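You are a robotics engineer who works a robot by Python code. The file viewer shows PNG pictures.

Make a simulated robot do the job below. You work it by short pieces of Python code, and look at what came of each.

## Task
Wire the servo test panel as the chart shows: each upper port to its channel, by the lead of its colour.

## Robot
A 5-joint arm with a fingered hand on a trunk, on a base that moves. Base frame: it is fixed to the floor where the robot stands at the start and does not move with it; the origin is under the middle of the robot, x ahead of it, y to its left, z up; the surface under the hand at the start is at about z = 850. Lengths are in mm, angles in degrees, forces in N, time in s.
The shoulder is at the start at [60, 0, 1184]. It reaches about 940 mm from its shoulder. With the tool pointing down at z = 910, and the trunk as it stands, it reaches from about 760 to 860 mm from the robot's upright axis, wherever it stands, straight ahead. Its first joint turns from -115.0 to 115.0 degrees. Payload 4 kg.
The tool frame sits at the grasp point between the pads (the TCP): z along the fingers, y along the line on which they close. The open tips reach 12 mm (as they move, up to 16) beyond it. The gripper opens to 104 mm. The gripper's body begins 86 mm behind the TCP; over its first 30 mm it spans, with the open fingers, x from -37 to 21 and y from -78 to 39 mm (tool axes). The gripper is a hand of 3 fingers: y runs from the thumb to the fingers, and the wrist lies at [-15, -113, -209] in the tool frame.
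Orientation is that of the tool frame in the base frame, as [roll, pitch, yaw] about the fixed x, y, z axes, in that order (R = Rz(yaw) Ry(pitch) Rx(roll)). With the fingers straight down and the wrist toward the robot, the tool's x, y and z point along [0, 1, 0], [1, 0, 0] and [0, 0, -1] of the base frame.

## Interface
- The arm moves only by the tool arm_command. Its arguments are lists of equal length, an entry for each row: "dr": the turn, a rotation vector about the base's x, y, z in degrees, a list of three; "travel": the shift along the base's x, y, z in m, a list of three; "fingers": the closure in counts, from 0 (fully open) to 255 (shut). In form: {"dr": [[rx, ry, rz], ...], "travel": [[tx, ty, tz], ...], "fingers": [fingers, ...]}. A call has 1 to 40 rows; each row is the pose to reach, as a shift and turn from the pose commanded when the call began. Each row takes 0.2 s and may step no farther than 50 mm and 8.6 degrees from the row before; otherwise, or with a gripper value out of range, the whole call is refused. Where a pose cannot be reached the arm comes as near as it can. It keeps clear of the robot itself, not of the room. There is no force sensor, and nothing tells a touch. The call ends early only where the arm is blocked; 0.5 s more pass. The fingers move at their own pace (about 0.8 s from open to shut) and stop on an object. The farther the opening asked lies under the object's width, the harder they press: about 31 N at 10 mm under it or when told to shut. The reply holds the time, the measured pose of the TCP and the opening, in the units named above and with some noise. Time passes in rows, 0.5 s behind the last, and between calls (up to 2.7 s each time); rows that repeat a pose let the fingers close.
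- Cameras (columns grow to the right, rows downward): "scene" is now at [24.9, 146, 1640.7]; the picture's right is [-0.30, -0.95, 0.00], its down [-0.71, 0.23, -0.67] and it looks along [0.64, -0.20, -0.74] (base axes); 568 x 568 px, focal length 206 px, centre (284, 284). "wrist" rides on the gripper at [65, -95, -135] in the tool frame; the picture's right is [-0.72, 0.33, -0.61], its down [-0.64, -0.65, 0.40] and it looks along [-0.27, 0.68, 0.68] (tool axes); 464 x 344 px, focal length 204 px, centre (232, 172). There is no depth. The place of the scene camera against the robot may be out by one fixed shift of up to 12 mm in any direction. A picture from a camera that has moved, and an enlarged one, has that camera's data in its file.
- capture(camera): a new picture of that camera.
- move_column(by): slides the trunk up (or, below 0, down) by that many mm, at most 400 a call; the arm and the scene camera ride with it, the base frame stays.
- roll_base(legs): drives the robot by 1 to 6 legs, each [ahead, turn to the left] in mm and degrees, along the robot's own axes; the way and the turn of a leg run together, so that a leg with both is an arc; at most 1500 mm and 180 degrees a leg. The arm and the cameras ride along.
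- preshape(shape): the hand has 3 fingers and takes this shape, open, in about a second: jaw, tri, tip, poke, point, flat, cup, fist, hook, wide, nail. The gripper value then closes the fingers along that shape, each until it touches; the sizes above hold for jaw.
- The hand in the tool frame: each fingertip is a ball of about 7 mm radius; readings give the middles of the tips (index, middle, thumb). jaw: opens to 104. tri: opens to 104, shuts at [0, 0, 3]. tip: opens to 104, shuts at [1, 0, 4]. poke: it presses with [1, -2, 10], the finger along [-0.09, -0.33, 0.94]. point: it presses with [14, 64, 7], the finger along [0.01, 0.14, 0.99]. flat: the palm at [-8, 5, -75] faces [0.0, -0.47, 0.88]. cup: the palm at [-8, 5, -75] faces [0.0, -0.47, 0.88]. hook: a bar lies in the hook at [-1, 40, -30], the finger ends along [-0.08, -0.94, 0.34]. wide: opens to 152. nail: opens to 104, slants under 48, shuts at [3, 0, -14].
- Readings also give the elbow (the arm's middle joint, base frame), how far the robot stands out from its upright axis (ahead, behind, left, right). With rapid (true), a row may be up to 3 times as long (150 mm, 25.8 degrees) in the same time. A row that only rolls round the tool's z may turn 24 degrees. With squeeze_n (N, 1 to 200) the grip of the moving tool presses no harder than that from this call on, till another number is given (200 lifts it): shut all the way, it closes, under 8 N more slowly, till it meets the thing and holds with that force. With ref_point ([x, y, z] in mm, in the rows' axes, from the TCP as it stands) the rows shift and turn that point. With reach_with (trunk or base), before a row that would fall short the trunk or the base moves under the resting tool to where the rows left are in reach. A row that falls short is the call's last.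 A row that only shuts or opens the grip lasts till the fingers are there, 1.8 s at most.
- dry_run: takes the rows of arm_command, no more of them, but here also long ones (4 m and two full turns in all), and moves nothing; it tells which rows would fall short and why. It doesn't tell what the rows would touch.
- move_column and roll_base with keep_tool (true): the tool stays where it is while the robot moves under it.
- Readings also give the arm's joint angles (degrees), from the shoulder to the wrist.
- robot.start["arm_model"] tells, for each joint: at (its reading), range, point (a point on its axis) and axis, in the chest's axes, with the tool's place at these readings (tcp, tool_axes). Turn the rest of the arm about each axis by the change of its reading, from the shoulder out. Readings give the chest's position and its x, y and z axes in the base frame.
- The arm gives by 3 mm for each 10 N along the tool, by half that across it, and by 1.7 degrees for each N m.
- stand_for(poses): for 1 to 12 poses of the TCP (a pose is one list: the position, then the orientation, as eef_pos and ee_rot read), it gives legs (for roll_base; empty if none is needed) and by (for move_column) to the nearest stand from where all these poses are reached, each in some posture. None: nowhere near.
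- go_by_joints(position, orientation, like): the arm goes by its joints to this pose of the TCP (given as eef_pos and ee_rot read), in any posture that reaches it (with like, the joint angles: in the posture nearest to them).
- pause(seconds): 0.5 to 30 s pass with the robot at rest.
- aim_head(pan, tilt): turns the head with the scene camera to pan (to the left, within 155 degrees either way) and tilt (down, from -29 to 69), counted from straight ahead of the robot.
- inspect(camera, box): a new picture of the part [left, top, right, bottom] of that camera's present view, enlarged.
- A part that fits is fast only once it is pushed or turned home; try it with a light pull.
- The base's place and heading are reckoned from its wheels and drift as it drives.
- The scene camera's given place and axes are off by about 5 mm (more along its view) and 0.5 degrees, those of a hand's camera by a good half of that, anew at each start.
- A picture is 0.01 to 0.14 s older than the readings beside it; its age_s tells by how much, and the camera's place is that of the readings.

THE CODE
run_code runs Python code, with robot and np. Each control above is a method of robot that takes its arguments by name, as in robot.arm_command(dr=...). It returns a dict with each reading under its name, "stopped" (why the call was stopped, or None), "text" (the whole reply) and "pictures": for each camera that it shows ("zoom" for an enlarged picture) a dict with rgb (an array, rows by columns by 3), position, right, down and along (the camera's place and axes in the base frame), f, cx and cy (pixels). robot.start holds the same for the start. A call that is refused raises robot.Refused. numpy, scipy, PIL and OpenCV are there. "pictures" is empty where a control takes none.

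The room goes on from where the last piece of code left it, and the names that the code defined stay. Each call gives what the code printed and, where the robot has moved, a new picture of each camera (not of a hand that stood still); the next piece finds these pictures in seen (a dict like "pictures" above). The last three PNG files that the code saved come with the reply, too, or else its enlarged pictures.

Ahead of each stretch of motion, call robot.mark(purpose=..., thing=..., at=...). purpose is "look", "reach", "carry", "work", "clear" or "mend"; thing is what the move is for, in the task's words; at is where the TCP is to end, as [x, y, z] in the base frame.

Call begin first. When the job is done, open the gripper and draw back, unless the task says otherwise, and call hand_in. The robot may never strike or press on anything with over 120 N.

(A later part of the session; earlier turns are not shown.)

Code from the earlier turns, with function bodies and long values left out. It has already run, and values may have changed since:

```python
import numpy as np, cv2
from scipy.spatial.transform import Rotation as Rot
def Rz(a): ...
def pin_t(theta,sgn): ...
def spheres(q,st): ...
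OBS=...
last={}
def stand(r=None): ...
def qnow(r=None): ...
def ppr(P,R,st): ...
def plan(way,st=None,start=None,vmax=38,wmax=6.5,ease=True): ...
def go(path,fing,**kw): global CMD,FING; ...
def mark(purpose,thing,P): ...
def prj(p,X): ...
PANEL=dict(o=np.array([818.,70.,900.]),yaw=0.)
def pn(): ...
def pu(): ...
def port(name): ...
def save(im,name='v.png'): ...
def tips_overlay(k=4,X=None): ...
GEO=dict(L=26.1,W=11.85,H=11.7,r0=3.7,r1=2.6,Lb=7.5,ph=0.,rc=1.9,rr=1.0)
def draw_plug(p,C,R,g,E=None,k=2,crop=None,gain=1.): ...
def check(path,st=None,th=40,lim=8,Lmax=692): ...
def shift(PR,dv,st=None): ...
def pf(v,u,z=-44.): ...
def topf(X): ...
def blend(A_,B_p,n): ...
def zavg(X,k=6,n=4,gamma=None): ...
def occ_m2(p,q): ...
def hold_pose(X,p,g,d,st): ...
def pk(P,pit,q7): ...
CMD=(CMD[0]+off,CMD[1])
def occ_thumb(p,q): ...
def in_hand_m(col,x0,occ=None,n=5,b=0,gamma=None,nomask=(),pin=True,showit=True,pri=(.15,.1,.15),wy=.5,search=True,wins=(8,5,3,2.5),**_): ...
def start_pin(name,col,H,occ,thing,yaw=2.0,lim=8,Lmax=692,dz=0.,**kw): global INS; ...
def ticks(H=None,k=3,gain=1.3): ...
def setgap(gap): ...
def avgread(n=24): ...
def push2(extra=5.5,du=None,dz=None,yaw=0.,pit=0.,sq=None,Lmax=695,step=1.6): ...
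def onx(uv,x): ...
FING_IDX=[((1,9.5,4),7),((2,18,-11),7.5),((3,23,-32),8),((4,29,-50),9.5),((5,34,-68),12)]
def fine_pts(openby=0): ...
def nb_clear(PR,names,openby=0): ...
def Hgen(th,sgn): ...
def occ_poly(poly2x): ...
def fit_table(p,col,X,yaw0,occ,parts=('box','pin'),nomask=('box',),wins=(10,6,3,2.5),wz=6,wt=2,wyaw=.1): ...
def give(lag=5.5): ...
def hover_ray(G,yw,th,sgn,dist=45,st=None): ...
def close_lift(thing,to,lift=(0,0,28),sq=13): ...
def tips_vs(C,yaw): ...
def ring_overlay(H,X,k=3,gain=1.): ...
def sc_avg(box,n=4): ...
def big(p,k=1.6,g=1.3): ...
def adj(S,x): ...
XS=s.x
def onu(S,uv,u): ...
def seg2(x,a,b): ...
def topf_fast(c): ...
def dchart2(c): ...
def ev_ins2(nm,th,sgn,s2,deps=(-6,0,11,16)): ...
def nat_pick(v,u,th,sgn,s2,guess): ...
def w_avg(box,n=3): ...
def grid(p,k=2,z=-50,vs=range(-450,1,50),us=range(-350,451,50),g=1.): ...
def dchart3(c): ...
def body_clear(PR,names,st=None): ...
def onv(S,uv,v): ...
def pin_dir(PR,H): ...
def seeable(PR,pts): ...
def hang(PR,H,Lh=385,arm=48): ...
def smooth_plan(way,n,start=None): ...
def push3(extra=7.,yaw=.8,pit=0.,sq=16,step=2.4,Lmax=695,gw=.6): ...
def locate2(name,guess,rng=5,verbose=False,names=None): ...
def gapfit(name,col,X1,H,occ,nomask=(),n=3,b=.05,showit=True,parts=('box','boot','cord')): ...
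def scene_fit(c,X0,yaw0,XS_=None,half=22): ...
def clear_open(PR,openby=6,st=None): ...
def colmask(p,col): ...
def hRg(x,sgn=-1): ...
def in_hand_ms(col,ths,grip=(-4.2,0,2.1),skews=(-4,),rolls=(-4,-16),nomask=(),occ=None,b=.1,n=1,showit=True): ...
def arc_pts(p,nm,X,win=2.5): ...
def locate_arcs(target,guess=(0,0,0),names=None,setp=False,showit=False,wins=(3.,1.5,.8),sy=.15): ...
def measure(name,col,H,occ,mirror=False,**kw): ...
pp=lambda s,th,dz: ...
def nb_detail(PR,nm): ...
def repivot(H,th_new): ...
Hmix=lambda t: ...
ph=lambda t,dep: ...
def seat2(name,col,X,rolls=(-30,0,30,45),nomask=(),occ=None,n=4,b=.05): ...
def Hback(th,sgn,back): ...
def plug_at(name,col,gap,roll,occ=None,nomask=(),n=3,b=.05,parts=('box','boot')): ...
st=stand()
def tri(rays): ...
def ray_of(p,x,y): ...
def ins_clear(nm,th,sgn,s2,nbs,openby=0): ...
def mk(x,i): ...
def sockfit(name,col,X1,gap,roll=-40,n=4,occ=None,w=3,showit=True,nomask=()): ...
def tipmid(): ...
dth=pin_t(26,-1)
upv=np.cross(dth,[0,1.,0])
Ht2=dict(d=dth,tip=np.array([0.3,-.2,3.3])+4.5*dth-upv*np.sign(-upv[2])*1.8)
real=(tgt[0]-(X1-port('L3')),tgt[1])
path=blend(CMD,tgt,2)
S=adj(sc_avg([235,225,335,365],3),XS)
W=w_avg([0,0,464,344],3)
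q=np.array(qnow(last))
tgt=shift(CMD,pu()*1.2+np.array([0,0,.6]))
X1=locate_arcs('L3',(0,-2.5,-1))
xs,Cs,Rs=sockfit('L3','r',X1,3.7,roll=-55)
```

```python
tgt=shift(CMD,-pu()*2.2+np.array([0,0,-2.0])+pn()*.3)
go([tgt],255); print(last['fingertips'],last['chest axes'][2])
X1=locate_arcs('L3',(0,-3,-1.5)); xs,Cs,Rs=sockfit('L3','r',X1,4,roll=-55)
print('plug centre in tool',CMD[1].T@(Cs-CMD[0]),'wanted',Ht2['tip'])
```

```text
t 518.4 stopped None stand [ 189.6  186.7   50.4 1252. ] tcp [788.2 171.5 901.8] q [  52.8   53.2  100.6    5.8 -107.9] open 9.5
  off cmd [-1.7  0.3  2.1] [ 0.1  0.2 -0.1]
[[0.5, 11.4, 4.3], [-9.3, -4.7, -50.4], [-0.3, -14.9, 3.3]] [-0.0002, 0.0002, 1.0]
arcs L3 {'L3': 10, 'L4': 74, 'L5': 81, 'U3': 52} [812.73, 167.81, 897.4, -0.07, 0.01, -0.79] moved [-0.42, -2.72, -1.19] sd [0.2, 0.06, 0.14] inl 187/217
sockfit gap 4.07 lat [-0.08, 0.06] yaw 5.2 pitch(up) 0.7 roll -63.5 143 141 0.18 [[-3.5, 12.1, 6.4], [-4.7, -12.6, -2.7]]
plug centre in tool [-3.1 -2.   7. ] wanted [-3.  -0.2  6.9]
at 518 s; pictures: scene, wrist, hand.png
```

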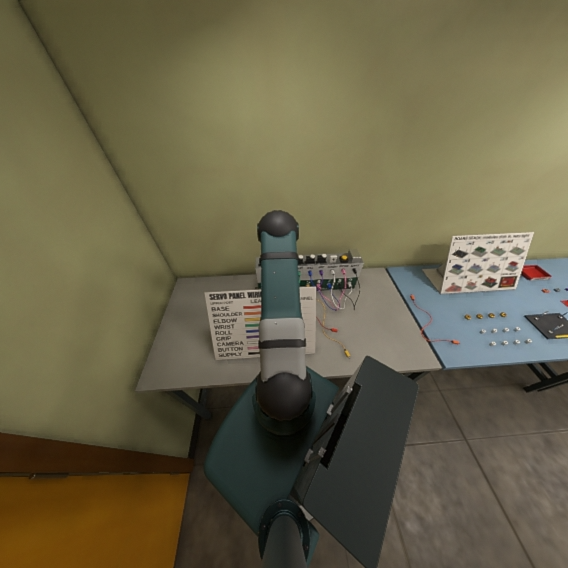

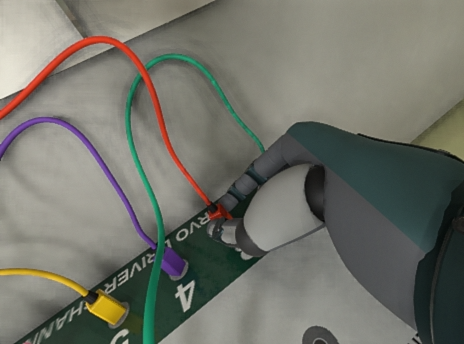

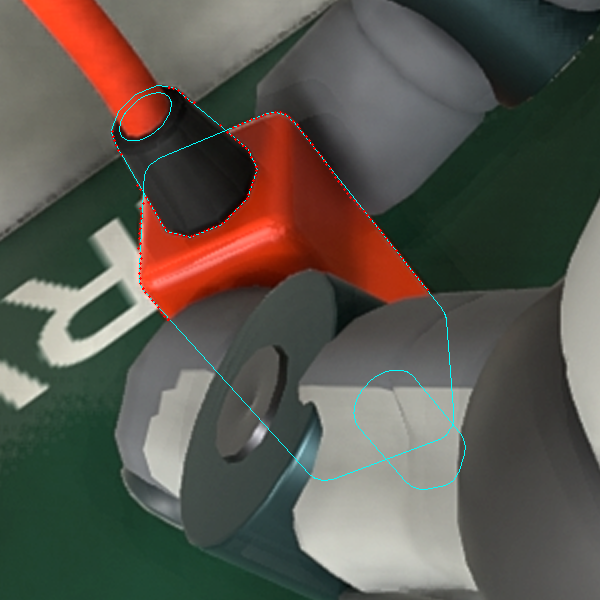

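```python
tgt=shift(CMD,pu()*.6)
go([tgt],255,squeeze_n=15); print(last['fingertips'],last['chest axes'][2])
X1=locate_arcs('L3',(0,-2.5,-1)); xs,Cs,Rs=sockfit('L3','r',X1,4,roll=-45)
print('plug centre in tool',CMD[1].T@(Cs-CMD[0]))
```

```text
t 519.1 stopped None stand [ 189.7  186.8   50.4 1252. ] tcp [788.5 169.  902.9] q [  52.9   53.2  100.6    5.8 -108. ] open 8.5
  off cmd [-1.5 -2.8  3.2] [ 0.   0.  -0.2]
[[0.7, 10.2, 3.9], [-8.6, -3.8, -54.5], [-1.1, -11.6, 2.3]] [-0.0001, 0.0002, 1.0]
arcs L3 {'L3': 15, 'L4': 74, 'L5': 80, 'U3': 54} [812.64, 169.53, 897.84, -0.05, 0.02, -0.77] moved [-0.52, -1.0, -0.75] sd [0.2, 0.05, 0.14] inl 189/223
sockfit gap 4.04 lat [-0.06, 0.02] yaw 5.4 pitch(up) 1.5 roll -60.3 129 120 0.14 [[-4.0, 10.8, 4.6], [-4.1, -10.5, -0.7]]
plug centre in tool [-3.4 -1.3  6.2]
at 519 s; pictures: scene, wrist, hand.png
```

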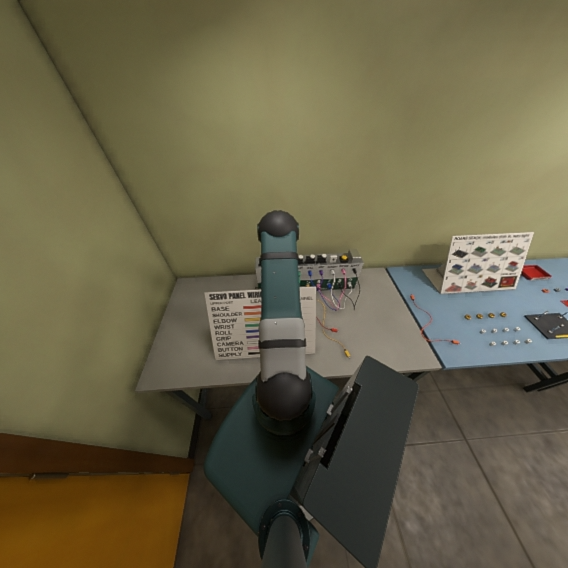

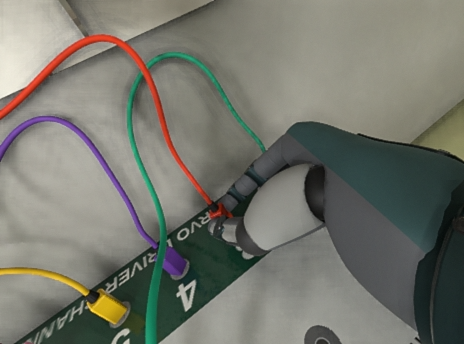

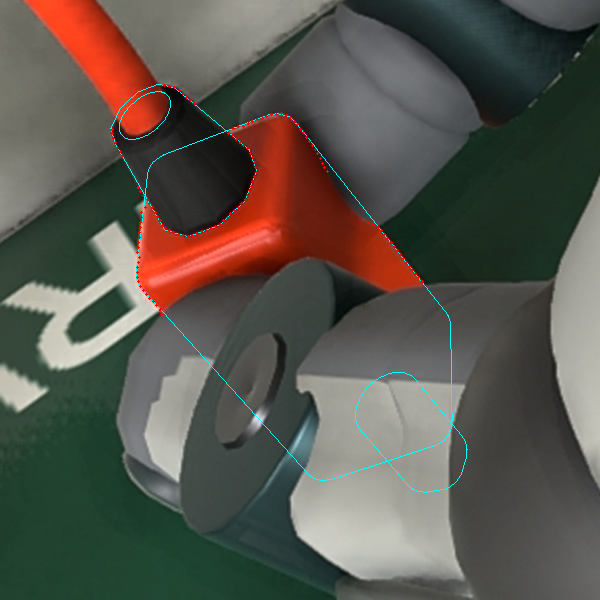

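```python
a=shift(CMD,pu()*1.8+np.array([0,0,.3])+pn()*.8); b=shift(CMD,pu()*2.3+np.array([0,0,.2])+pn()*3.5)
mark("work","red plug into channel 3",shift(CMD,pn()*9)[0]); go([a,b],255); print(last['fingertips'],last['chest axes'][2])
X1=locate_arcs('L3',(1,-1,-.8)); xs,Cs,Rs=sockfit('L3','r',X1,3,roll=-57)
```

```text
t 520.0 stopped None stand [ 189.6  186.5   50.4 1252. ] tcp [792.9 172.1 902.2] q [  52.7   53.4  100.2    5.7 -108. ] open 6.4
  off cmd [-0.6 -2.   2.3] [-0.1 -0.3 -0.3]
[[11.0, 6.5, 3.7], [-8.4, -2.3, -58.2], [3.6, -14.0, 2.8]] [-0.0003, 0.0001, 1.0]
arcs L3 {'L3': 8, 'L4': 73, 'L5': 80, 'U3': 56} [812.22, 169.62, 897.01, -0.01, 0.08, -0.72] moved [-0.93, -0.91, -1.58] sd [0.2, 0.06, 0.15] inl 185/217
sockfit gap 2.16 lat [-0.17, 0.16] yaw 6.9 pitch(up) 2.9 roll -52.3 134 106 0.35 [[-11.6, 9.4, 1.9], [-6.0, -11.7, 1.0]]
at 520 s; pictures: scene, wrist, hand.png
```

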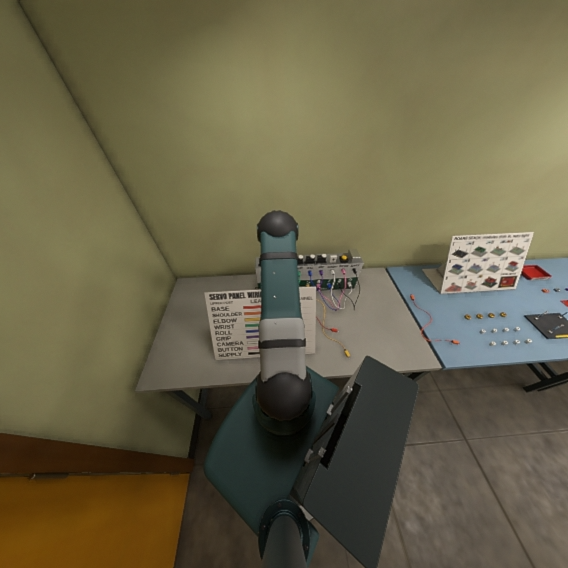

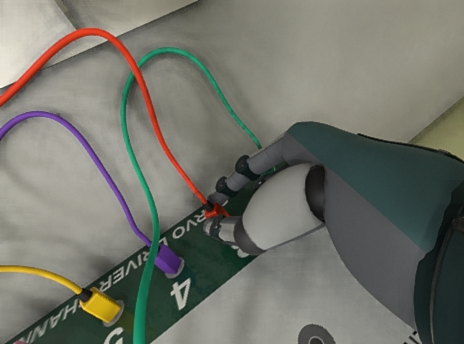

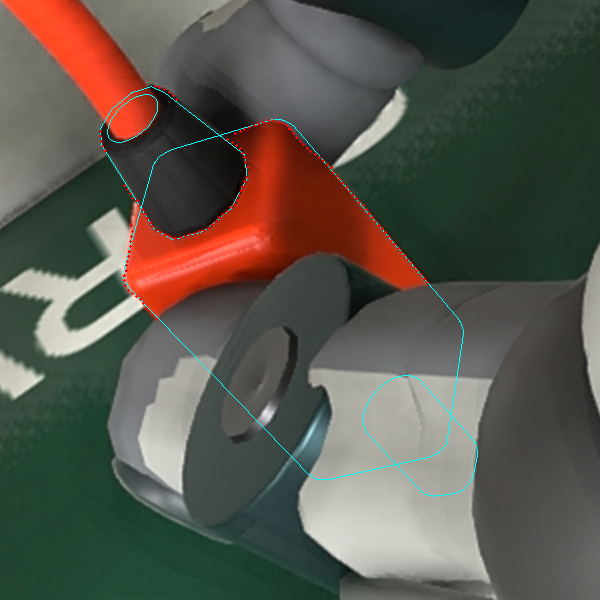

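```python
off=X1-port('L3')
p4=zavg(port('L2')+off-pn()*25,5,4); im=np.ascontiguousarray(big(p4,2,1.8).astype(np.uint8))
save(im,'a.png')
Rg=Rz(PANEL['yaw'])@Rot.from_euler('x',-40,degrees=True).as_matrix()
save(draw_plug(p4,port('L2')+off-pn()*13,Rg,GEO,None,k=2,crop=300,gain=1.6) if False else big(zavg(CMD[0]+CMD[1]@np.array([0,20,-15.]),3,3),2,1.6),'b.png')
for d in (0,13,26,34): print(d,prj(p4,port('L2')+off-pn()*d)*2, CMD[1].T@(port('L2')+off-pn()*d-CMD[0]))
print(FING_IDX)
```

```text
0 [539.3 542.9] [-30.5  40.4 -19.3]
13 [501.6 443.2] [-18.9  40.4 -25.1]
26 [460.9 335.6] [ -7.2  40.5 -30.8]
34 [434.2 265.2] [ -0.   40.5 -34.3]
[((1, 9.5, 4), 7), ((2, 18, -11), 7.5), ((3, 23, -32), 8), ((4, 29, -50), 9.5), ((5, 34, -68), 12)]
at 520 s; pictures: a.png, b.png
```

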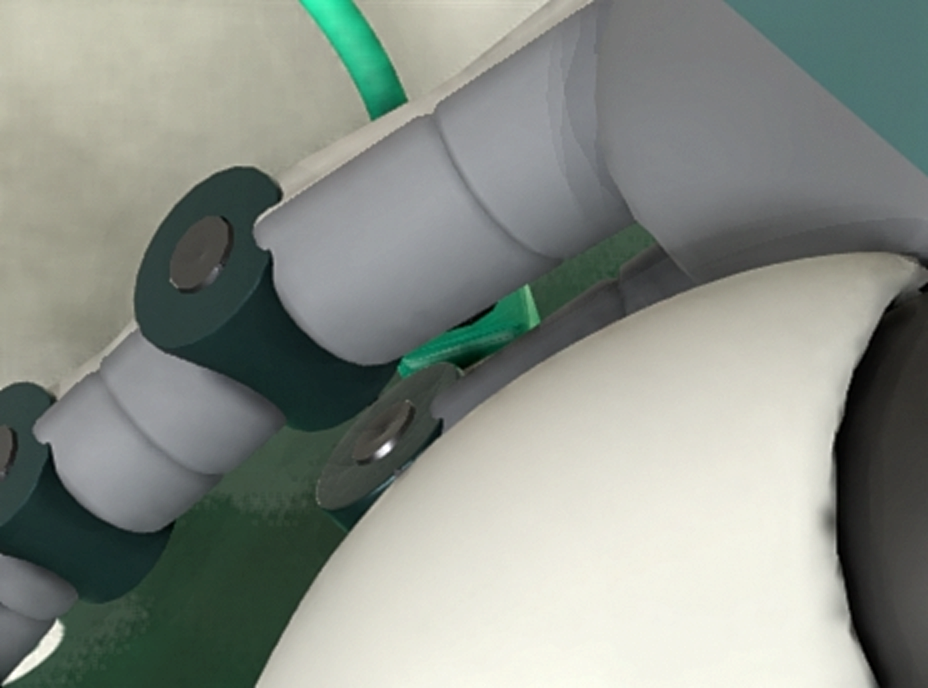

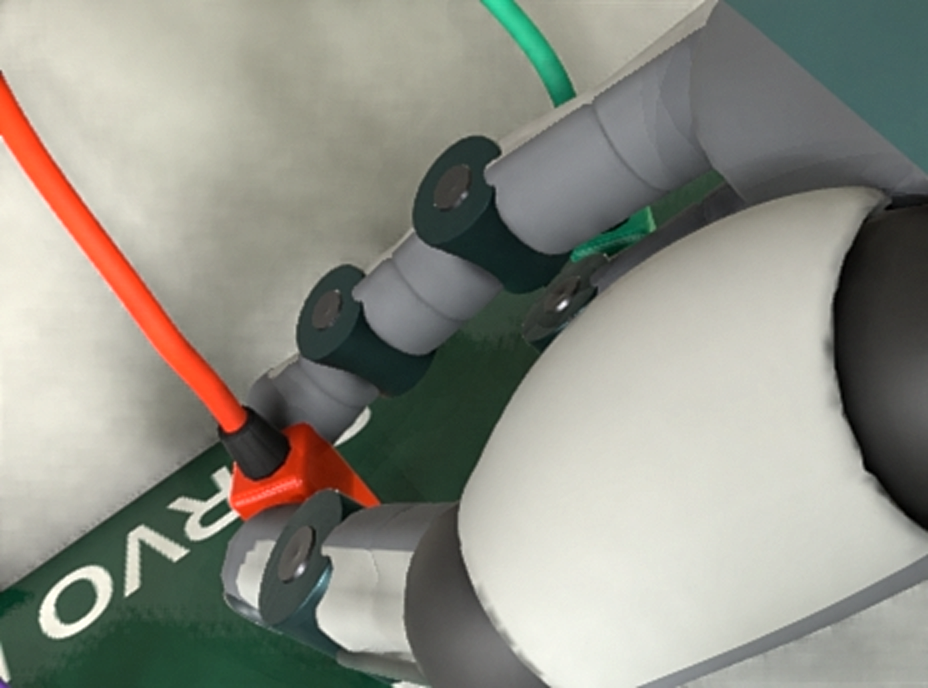

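```python
TM=np.array([.3,-.5,3.4]); dth=pin_t(26,-1)
Pb=X1-pn()*35.5-pu()*1.8+np.array([0,0,-.8])
tgt=hold_pose(Pb,pn(),TM,dth,stand()); print(Rz(-PANEL['yaw'])@(tgt[0]-CMD[0]))
real=(tgt[0]-(X1-port('L3')),tgt[1]); print(nb_clear(real,['L2'],5),body_clear(real,['L2']))
a=shift(CMD,-pn()*1.5+np.array([0,0,.8]))
path=[a]+blend(a,tgt,3); check(path); mark("mend","red plug in channel 3",tgt[0]); go(path,210,squeeze_n=10); print(last['fingertips'],last['chest axes'][2])
X1=locate_arcs('L3',(-1.5,-1,-1)); xs,Cs,Rs=sockfit('L3','r',X1,2.5,roll=-52)
save(tips_overlay(4),'tips.png')
```

```text
[-17.9  -3.6  -1.6]
{'L2': (15, 7)} {'L2': ((7, 'mid'), (6, 'mid'))}
rows 4 joint margin 43.6 Lmax 504 end q [  52.9   52.6  103.4    3.5 -108.3] {'chart': (21, 'fore'), 'panel': (18, 'mid'), 'servos': (38, 'flange'), 'table': (36, 'finger')}
t 521.3 stopped None stand [ 190.1  186.6   50.4 1252. ] tcp [774.4 169.7 899.4] q [  53.    52.2  103.8    3.6 -108.4] open 17.1
  off cmd [-1.1 -1.   1.1] [-0.   0.1  0.1]
[[3.3, 15.7, 4.1], [-8.9, -3.9, -49.2], [1.4, -17.2, 1.9]] [0.0001, 0.0, 1.0]
arcs L3 {'L4': 74, 'L5': 81, 'U3': 28} [811.9, 168.32, 898.19, 0.02, -0.0, -0.83] moved [-1.25, -2.21, -0.41] sd [0.25, 0.08, 0.16] inl 159/183
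sockfit gap 3.41 lat [-0.01, 0.01] yaw 3.2 pitch(up) 0.5 roll -46.0 57 53 0.11 [[-20.6, 18.6, -0.4], [-21.0, -14.4, -0.7]]
at 521 s; pictures: scene, wrist, hand.png, tips.png
```

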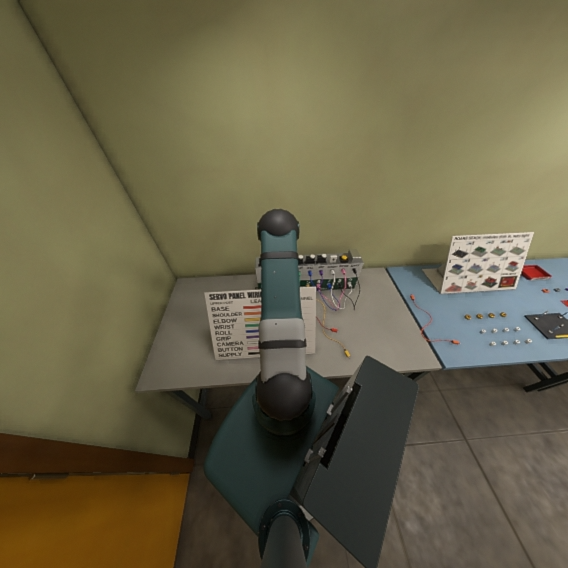

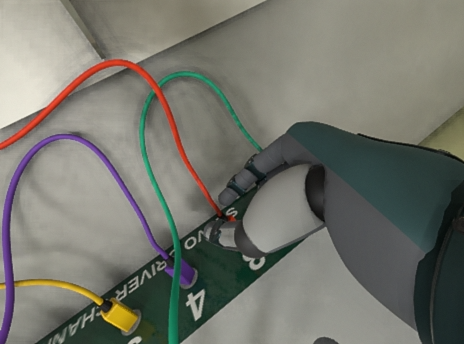

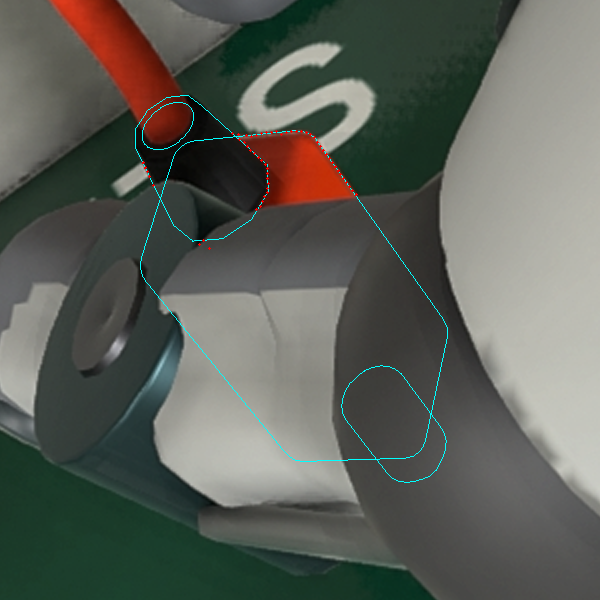

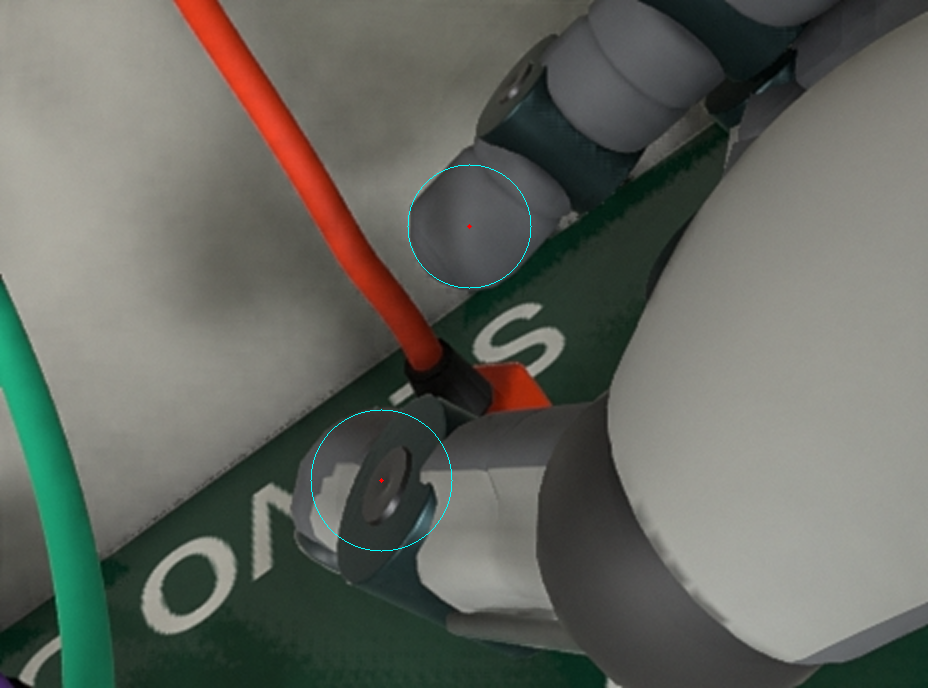

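```python
a=shift(CMD,pn()*1.0)
mark("work","red plug into channel 3",shift(CMD,pn()*11)[0]); go([a],255,squeeze_n=10); print(last['fingertips'])
t=last['fingertips']; assert t[0][1]-t[2][1]<21
path=[shift(a,pn()*d-pu()*u_) for d,u_ in ((2,0),(4,.1),(6,.3))]
go(path,255); print(last['fingertips'],last['chest axes'][2])
X1=locate_arcs('L3',(1,-2,-.5)); xs,Cs,Rs=sockfit('L3','r',X1,2,roll=-46)
save(tips_overlay(4),'tips.png')
```

```text
t 522.6 stopped None stand [ 189.9  186.5   50.4 1252. ] tcp [775.2 169.6 899.5] q [  53.    52.3  103.6    3.7 -108.4] open 1.9
  off cmd [-1.3 -1.1  1.2] [-0.   0.1  0.1]
[[1.3, 6.4, 3.9], [-9.2, -3.0, -51.7], [1.1, -9.5, 2.9]]
t 523.7 stopped None stand [ 188.4  186.2   50.4 1252.7] tcp [777.7 168.9 899.2] q [  53.1   52.7  102.5    4.6 -108.4] open 1.9
  off cmd [-4.9 -1.4  0.9] [-0.1  0.3 -0.1]
[[1.1, 6.1, 3.5], [-8.8, -2.6, -57.9], [1.7, -9.9, 3.4]] [-0.0006, 0.0002, 1.0]
arcs L3 {'L3': 34, 'L4': 74, 'L5': 83, 'U3': 34} [815.61, 169.09, 898.8, -0.03, -0.04, -0.81] moved [2.45, -1.44, 0.21] sd [0.17, 0.06, 0.13] inl 194/225
sockfit gap -0.15 lat [-0.32, -0.02] yaw -4.8 pitch(up) 23.5 roll -32.7 31 16 0.85 [[-20.0, -2.9, 5.8], [-15.5, -18.2, 7.0]]
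at 524 s; pictures: scene, wrist, hand.png, tips.png
```

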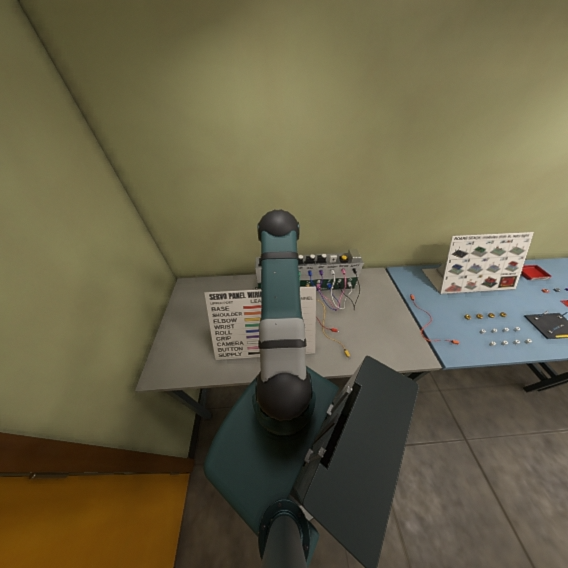

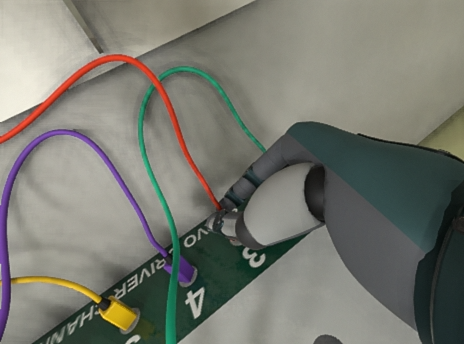

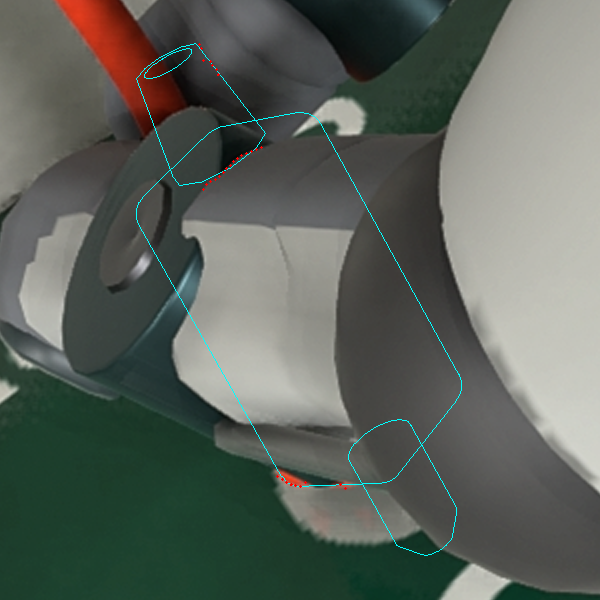

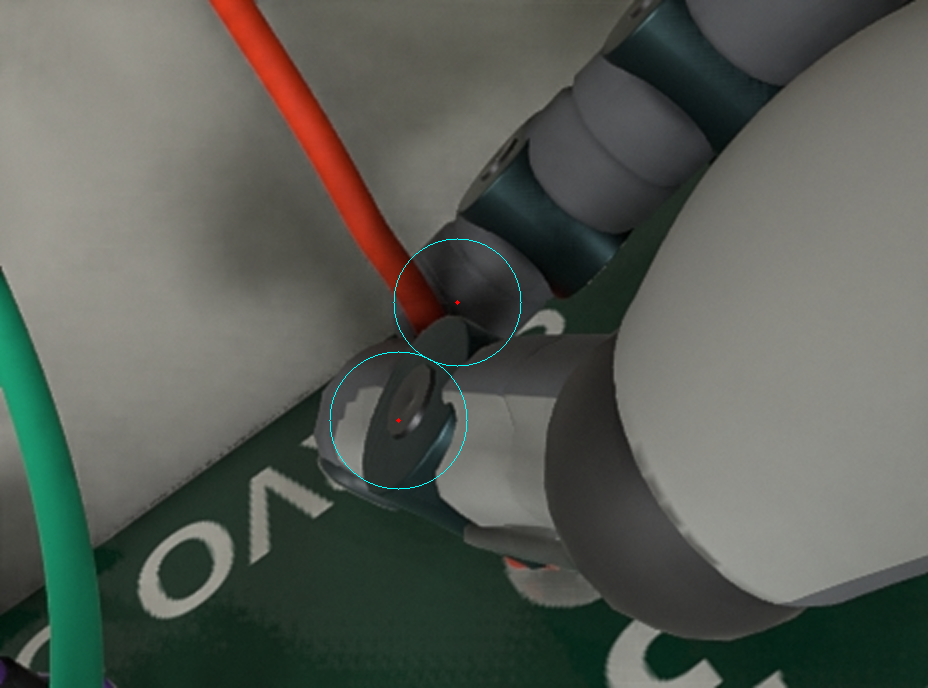

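```python
def tipsreal(X1): return [(Rz(-PANEL['yaw'])@(CMD[0]+CMD[1]@np.array(t)-X1)).round(1).tolist() for t in (last['fingertips'][0],last['fingertips'][2])]
print(tipsreal(X1))
path=[shift(CMD,pn()*d-pu()*u_+np.array([0,0,z_])) for d,u_,z_ in ((1.6,.2,0),(3.2,.5,-.1))]
go(path,255,squeeze_n=13); print(last['fingertips'],last['chest axes'][2])
X1=locate_arcs('L3',(4.5,-2,.2)); print(tipsreal(X1))
p=zavg(X1-pn()*6,6,4); im=np.ascontiguousarray(big(p,2,1.5).astype(np.uint8))
Rr=Rz(PANEL['yaw'])@Rot.from_euler('x',-46,degrees=True).as_matrix()
a_=np.linspace(0,2*np.pi,80); sq=np.array([np.sign(np.cos(a_))*4.3+1.63*np.cos(a_),np.sign(np.sin(a_))*4.3+1.63*np.sin(a_)]).T
for gap,cc in ((0,(0,255,255)),(2,(255,255,0))):
    Q=X1+Rr[:,0]*(-gap-1.2)+sq[:,:1]*Rr[:,1]+sq[:,1:]*Rr[:,2]; cv2.polylines(im,[np.round(prj(p,Q)*2).astype(np.int32)],True,cc,1)
save(im,'a.png')
```

```text
[[-32.6, 3.1, -7.2], [-33.1, -9.2, 3.1]]
t 524.4 stopped None stand [ 188.2  186.2   50.4 1252.7] tcp [779.9 169.  899.6] q [  53.1   53.   102.     4.9 -108.4] open 0.6
  off cmd [-5.8 -0.8  1.4] [-0.1  0.4  0. ]
[[1.6, 5.3, 4.2], [-8.9, -3.1, -57.5], [1.6, -9.0, 3.3]] [-0.0008, 0.0003, 1.0]
arcs L3 {'L3': 33, 'L4': 74, 'L5': 81, 'U3': 36} [816.85, 168.83, 899.0, -0.02, -0.06, -0.84] moved [3.69, -1.7, 0.41] sd [0.17, 0.06, 0.13] inl 191/224
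[[-30.7, 1.7, -7.6], [-31.2, -8.6, 2.3]]
at 524 s; pictures: scene, wrist, a.png
```

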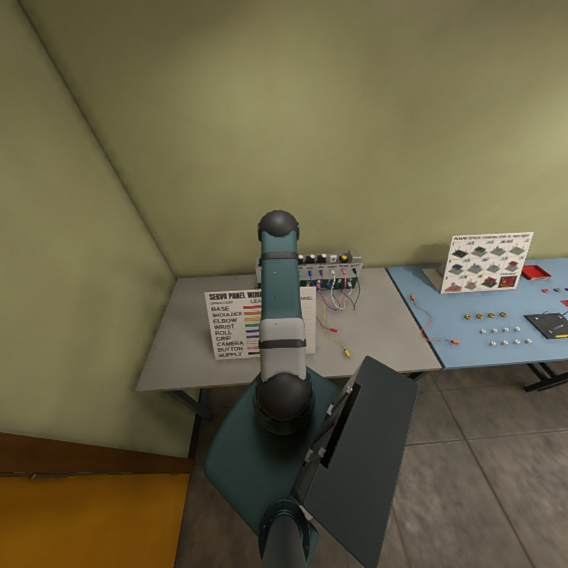

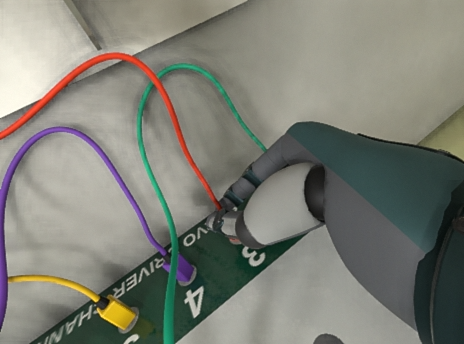

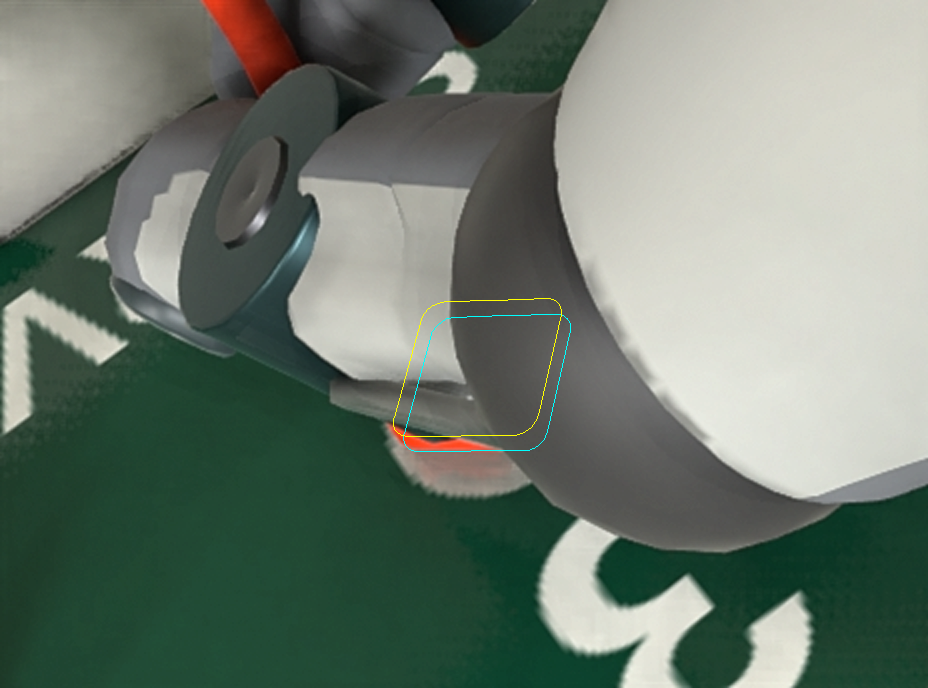

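```python
a=shift(CMD,pu()*1.9+np.array([0,0,1.3])+pn()*.3)
path=[a,shift(a,-pn()*2.8+pu()*.3),shift(a,-pn()*5.6+pu()*.6+np.array([0,0,-.3])),shift(a,-pn()*8.2+pu()*.7+np.array([0,0,-.4]))]
mark("work","light pull on red plug",path[-1][0]); go(path,255); print(last['fingertips'],last['chest axes'][2])
X1=locate_arcs('L3',(-1.5,-1.5,0)); print(tipsreal(X1))
def front_overlay(X1,roll):
    p=zavg(X1-pn()*6,6,4); im=np.ascontiguousarray(big(p,2,1.5).astype(np.uint8)); Rr=Rz(PANEL['yaw'])@Rot.from_euler('x',roll,degrees=True).as_matrix()
    for gap,cc in ((0,(0,255,255)),(2,(255,255,0))):
        Q=X1+Rr[:,0]*(-gap-1.2)+sq[:,:1]*Rr[:,1]+sq[:,1:]*Rr[:,2]; cv2.polylines(im,[np.round(prj(p,Q)*2).astype(np.int32)],True,cc,1)
    save(im,'a.png')
front_overlay(X1,-46)
```

```text
t 525.5 stopped None stand [ 188.3  185.9   50.4 1250.7] tcp [777.5 173.4 900.8] q [  52.8   52.4  103.2    3.9 -108.1] open 0.0
  off cmd [-0.3  0.9  1.7] [ 0.1  0.1 -0.3]
[[2.4, 5.1, 4.0], [-8.9, -3.1, -57.5], [1.2, -9.3, 2.6]] [0.0002, -0.0004, 1.0]
arcs L3 {'L3': 20, 'L4': 74, 'L5': 80, 'U3': 30} [811.15, 168.74, 898.72, -0.07, -0.02, -0.7] moved [-2.01, -1.79, 0.13] sd [0.21, 0.07, 0.14] inl 187/204
[[-33.8, 4.2, -6.5], [-33.3, -5.6, 4.3]]
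at 526 s; pictures: scene, wrist, a.png
```

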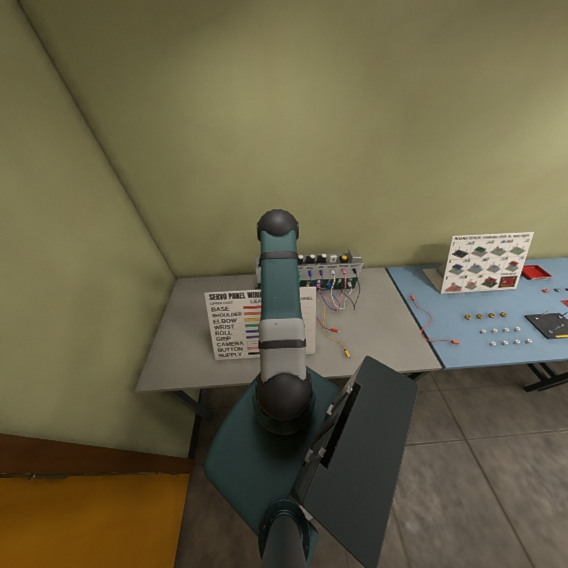

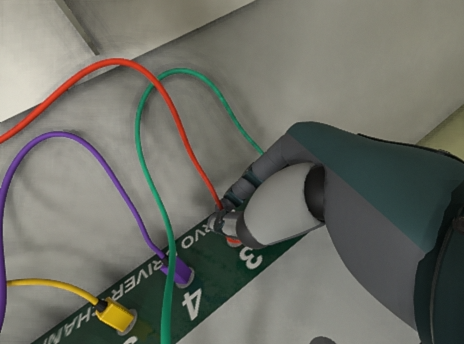

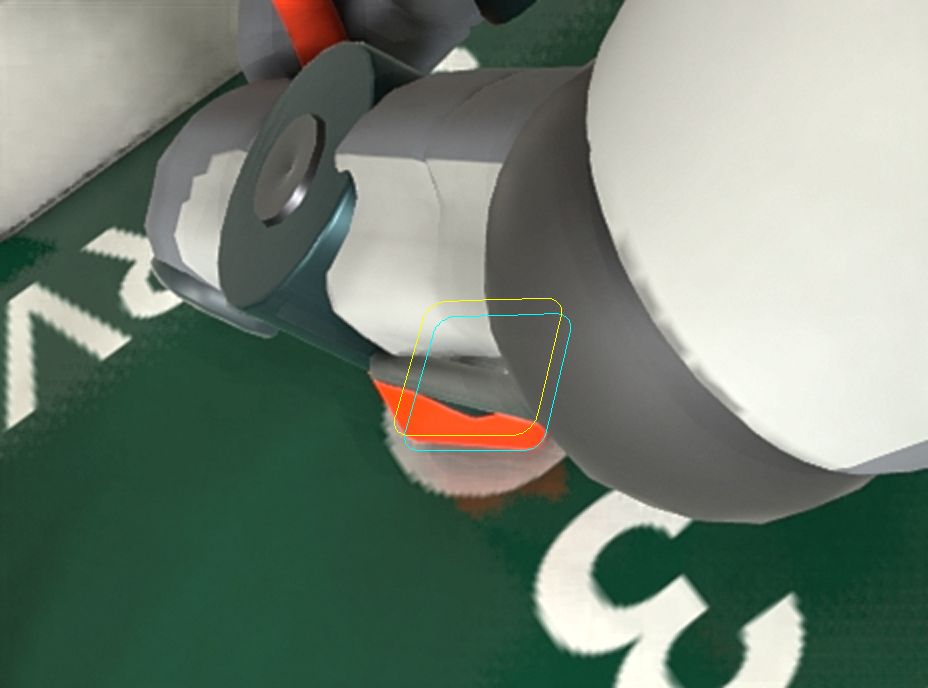

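```python
a=shift(CMD,pn()*.5); b=shift(a,-a[1][:,2]*20+pn()*2); kb=ppr(*b,st)
look=pk(pf(-42,186,48),kb[3]+2,kb[4]+3)
print(seeable(look,[port('L2'),port('L2')-pn()*30,port('L3'),port('L3')-pn()*30]))
path=[shift(a,-a[1][:,2]*7)]+plan([b,look],start=shift(a,-a[1][:,2]*7),vmax=20); check(path)
print([(nb_clear(PR,['L2'],5)['L2'],body_clear(PR,['L2'])['L2'][0][0]) for PR in path])
mark("clear","red plug in channel 3",look[0]); go([a]+path,208)
X3=locate_arcs('L3',(-1,-1,0)); off=X3-port('L3')
i1,x1=seat2('L3','r',X3,rolls=(-46,)); i2,x2=seat2('L2','g',port('L2')+off,rolls=(-40,-60,-20,0),occ=occ_thumb); save(np.hstack([i1,i2]),'v.png')
```

```text
[(203, 228, ''), (192, 209, ''), (157, 258, ''), (141, 239, '')]
rows 8 joint margin 40.9 Lmax 487 end q [  44.9   45.5  105.1   10.9 -105.3] {'chart': (19, 'cam'), 'panel': (35, 'mid')}
[((14, 8), 11), ((15, 10), 18), ((12, 10), 15), ((12, 12), 18), ((15, 16), 27), ((24, 25), 38), ((32, 33), 46), ((36, 38), 50)]
t 528.4 stopped None stand [ 188.   186.1   50.4 1250.7] tcp [772.6 246.2 948.9] q [  45.    45.3  105.4   11.1 -105.4] open 19.0
  off cmd [ 0.5 -0.8  2.3] [-0.   0.2 -0. ]
arcs L3 {'L1': 74, 'L2': 41, 'L3': 37, 'L4': 81, 'L5': 37, 'U1': 120, 'U2': 120} [811.39, 169.01, 898.37, 0.04, -0.25, -0.9] moved [-1.76, -1.52, -0.22] sd [0.04, 0.03, 0.05] inl 417/510
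seat L3 r gap 0.52 [0.2, 0.2, -3.4, 1.1, -44.7] 234 219 0.29
seat L2 g gap 1.56 [0.1, 0.1, -3.2, -2.9, -53.1] 193 182 0.18
at 528 s; pictures: scene, wrist, v.png
```

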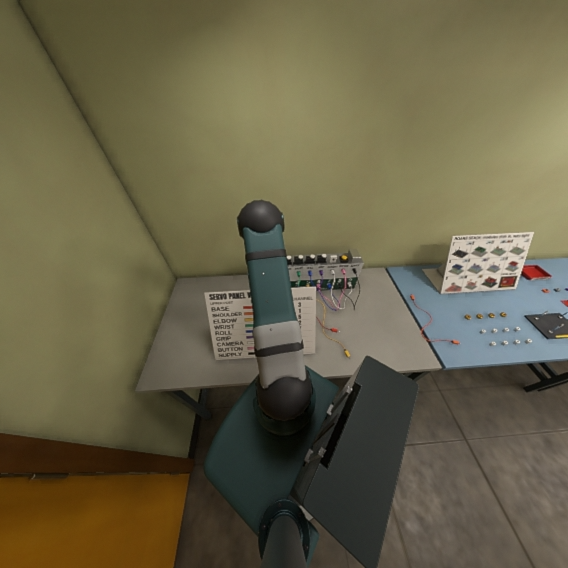

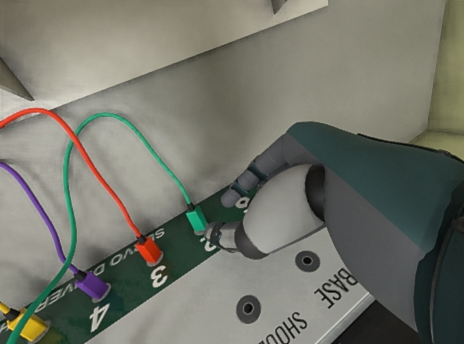

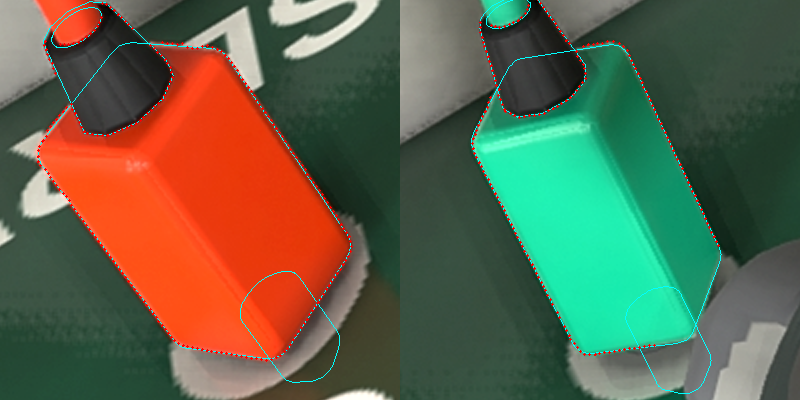

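```python
X2=port('L2')+off
Rg=Rz(PANEL['yaw'])@Rot.from_euler('ZYX',x2[3:6],degrees=True).as_matrix(); Cg=X2+Rg[:,0]*(x2[0]-13)
dth=pin_t(27,-1); upv=np.cross(dth,[0,1.,0]); Ht2=dict(d=dth,tip=np.array([0.3,-.5,3.3])+5.0*dth-upv*1.6)
tgt=hold_pose(Cg-pu()*.7,pn(),Ht2['tip'],Ht2['d'],stand()); m_=shift(tgt,-tgt[1][:,2]*18)
path=plan([m_,tgt],vmax=14); check(path); print([nb_clear(PR,['L2','L3'],6) for PR in path])
mark("mend","green plug in channel 2",tgt[0]); go(path,203); print(last['fingertips'])
X1=locate_arcs('L2',(-1.7,-2,-.3)); xs,Cs,Rs=sockfit('L2','g',X1,1.5,roll=-53)
print('plug centre in tool',CMD[1].T@(Cs-CMD[0]),'wanted',Ht2['tip'])
```

```text
rows 6 joint margin 41.9 Lmax 501 end q [  47.1   53.2  100.5    5.  -102.7] {'chart': (22, 'cam'), 'panel': (20, 'mid'), 'table': (39, 'finger')}
[{'L2': (32, 33), 'L3': (67, 71)}, {'L2': (22, 24), 'L3': (58, 62)}, {'L2': (13, 17), 'L3': (48, 54)}, {'L2': (6, 13), 'L3': (39, 46)}, {'L2': (2, 13), 'L3': (32, 40)}, {'L2': (1, 14), 'L3': (28, 38)}]
t 530.1 stopped None stand [ 187.9  186.2   50.4 1250.7] tcp [790.  225.8 903.8] q [  47.2   52.8  101.1    5.  -102.8] open 20.3
  off cmd [-1.4 -1.9  2.8] [ 0.   0.3 -0. ]
[[0.1, 16.5, 3.8], [-8.9, -3.4, -46.4], [-0.4, -17.7, 2.7]]
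arcs L2 {'L2': 27, 'L3': 38, 'L4': 83, 'U2': 63} [813.16, 224.25, 897.79, 0.04, 0.07, -0.73] moved [-0.66, -1.28, -0.8] sd [0.22, 0.05, 0.13] inl 177/211
sockfit gap 2.04 lat [0.31, 0.17] yaw -2.9 pitch(up) 2.1 roll -55.6 159 155 0.14 [[-6.2, 14.7, 5.2], [-4.1, -18.3, -3.6]]
plug centre in tool [-4.2  0.6  6.8] wanted [-3.4 -0.5  7. ]
at 530 s; pictures: scene, wrist, hand.png
```

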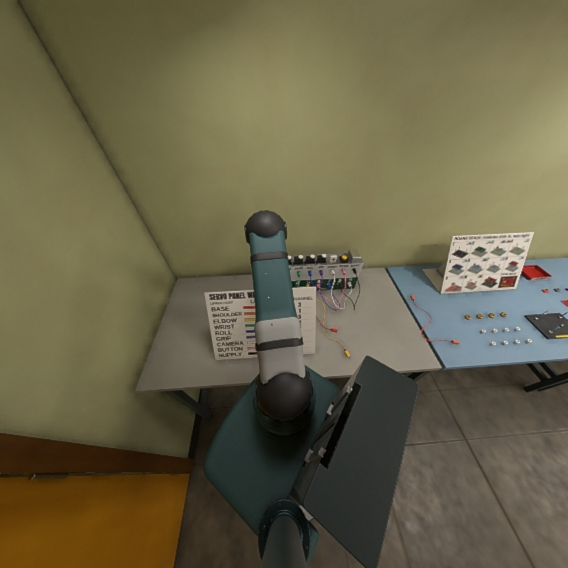

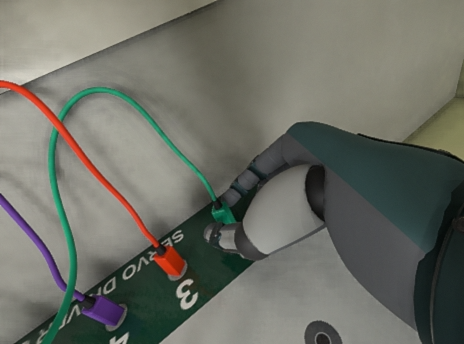

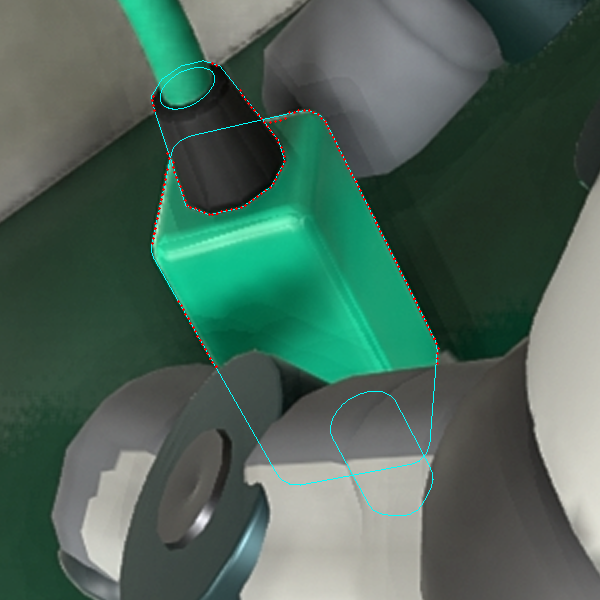

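```python
go([CMD],255,squeeze_n=14); t=last['fingertips']; print(t[0],t[2]); assert 17<t[0][1]-t[2][1]<27.5 and abs(t[0][0]-t[2][0])<5
a=CMD; path=[shift(a,pn()*d+pu()*u_+np.array([0,0,z_])) for d,u_,z_ in ((2,0,0),(4,-.1,-.1),(6,-.3,-.2),(7.8,-.5,-.3))]
check(path,lim=6); mark("mend","green plug in channel 2",path[-1][0]); go(path,255,squeeze_n=15); print(last['fingertips'])
X1=locate_arcs('L2',(3,-2,-.8)); xs,Cs,Rs=sockfit('L2','g',X1,.5,roll=-48,occ=occ_m2)
```

```text
t 531.4 stopped None stand [ 188.1  186.2   50.4 1250.7] tcp [790.5 225.6 903.5] q [  47.3   52.9  101.     5.1 -102.9] open 7.6
  off cmd [-0.8 -2.1  2.5] [ 0.   0.3 -0. ]
[0.6, 10.8, 3.6] [-0.3, -11.6, 3.0]
rows 4 joint margin 47.0 Lmax 509 end q [  47.2   54.    98.7    6.  -102.7] {'chart': (32, 'fore'), 'panel': (12, 'mid'), 'servos': (33, 'palm'), 'table': (39, 'finger')}
t 532.7 stopped None stand [ 188.6  186.2   50.4 1252.2] tcp [792.6 226.2 901.4] q [  47.3   53.5   99.7    6.1 -102.8] open 7.6
  off cmd [-6.5 -0.9  0.7] [-0.1  0.7  0.1]
[[0.6, 10.8, 3.6], [-8.8, -2.0, -59.0], [1.9, -11.6, 3.5]]
arcs L2 {'L2': 22, 'L3': 38, 'L4': 83, 'U2': 61} [817.75, 223.48, 899.2, 0.02, 0.02, -0.79] moved [3.94, -2.05, 0.61] sd [0.26, 0.05, 0.13] inl 168/204
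sockfit gap 1.27 lat [0.16, 0.07] yaw -0.5 pitch(up) 3.1 roll -49.2 80 78 0.18 [[-3.8, 11.5, 2.4], [-4.1, -10.5, -2.1]]
at 533 s; pictures: scene, wrist, hand.png
```

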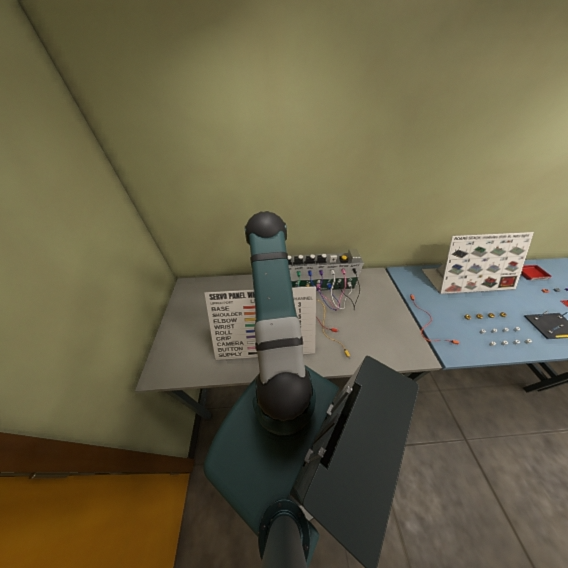

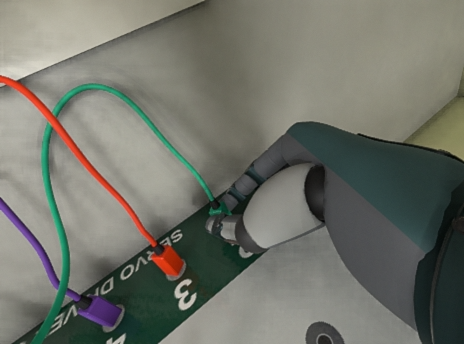

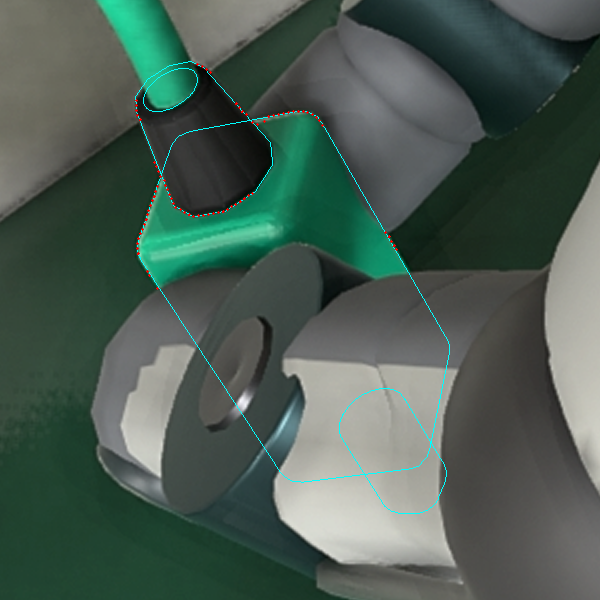

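```python
a=CMD; path=[shift(a,pn()*.6+np.array([0,0,1.0])),shift(a,pn()*1.4+np.array([0,0,1.7]))]
go(path,255); print(last['fingertips'])
X1=locate_arcs('L2',(4.5,-2,.8)); xs,Cs,Rs=sockfit('L2','g',X1,.5,roll=-48,occ=occ_m2)
```

```text
t 533.2 stopped None stand [ 188.5  186.3   50.4 1252.1] tcp [794.8 227.1 903.2] q [  47.3   53.5   99.4    6.5 -102.8] open 7.6
  off cmd [-5.8 -0.   0.8] [-0.1  0.8 -0. ]
[[0.6, 10.8, 3.6], [-8.8, -2.0, -59.0], [1.7, -10.8, 3.5]]
arcs L2 {'L2': 13, 'L3': 36, 'L4': 83, 'U2': 65} [817.76, 223.27, 899.55, 0.02, 0.05, -0.72] moved [3.94, -2.25, 0.95] sd [0.23, 0.05, 0.13] inl 169/197
sockfit gap 0.41 lat [0.28, 0.12] yaw -1.1 pitch(up) -0.1 roll -48.0 85 82 0.16 [[-2.9, 11.3, 2.3], [-3.7, -10.0, -1.6]]
at 533 s; pictures: scene, wrist, hand.png
```

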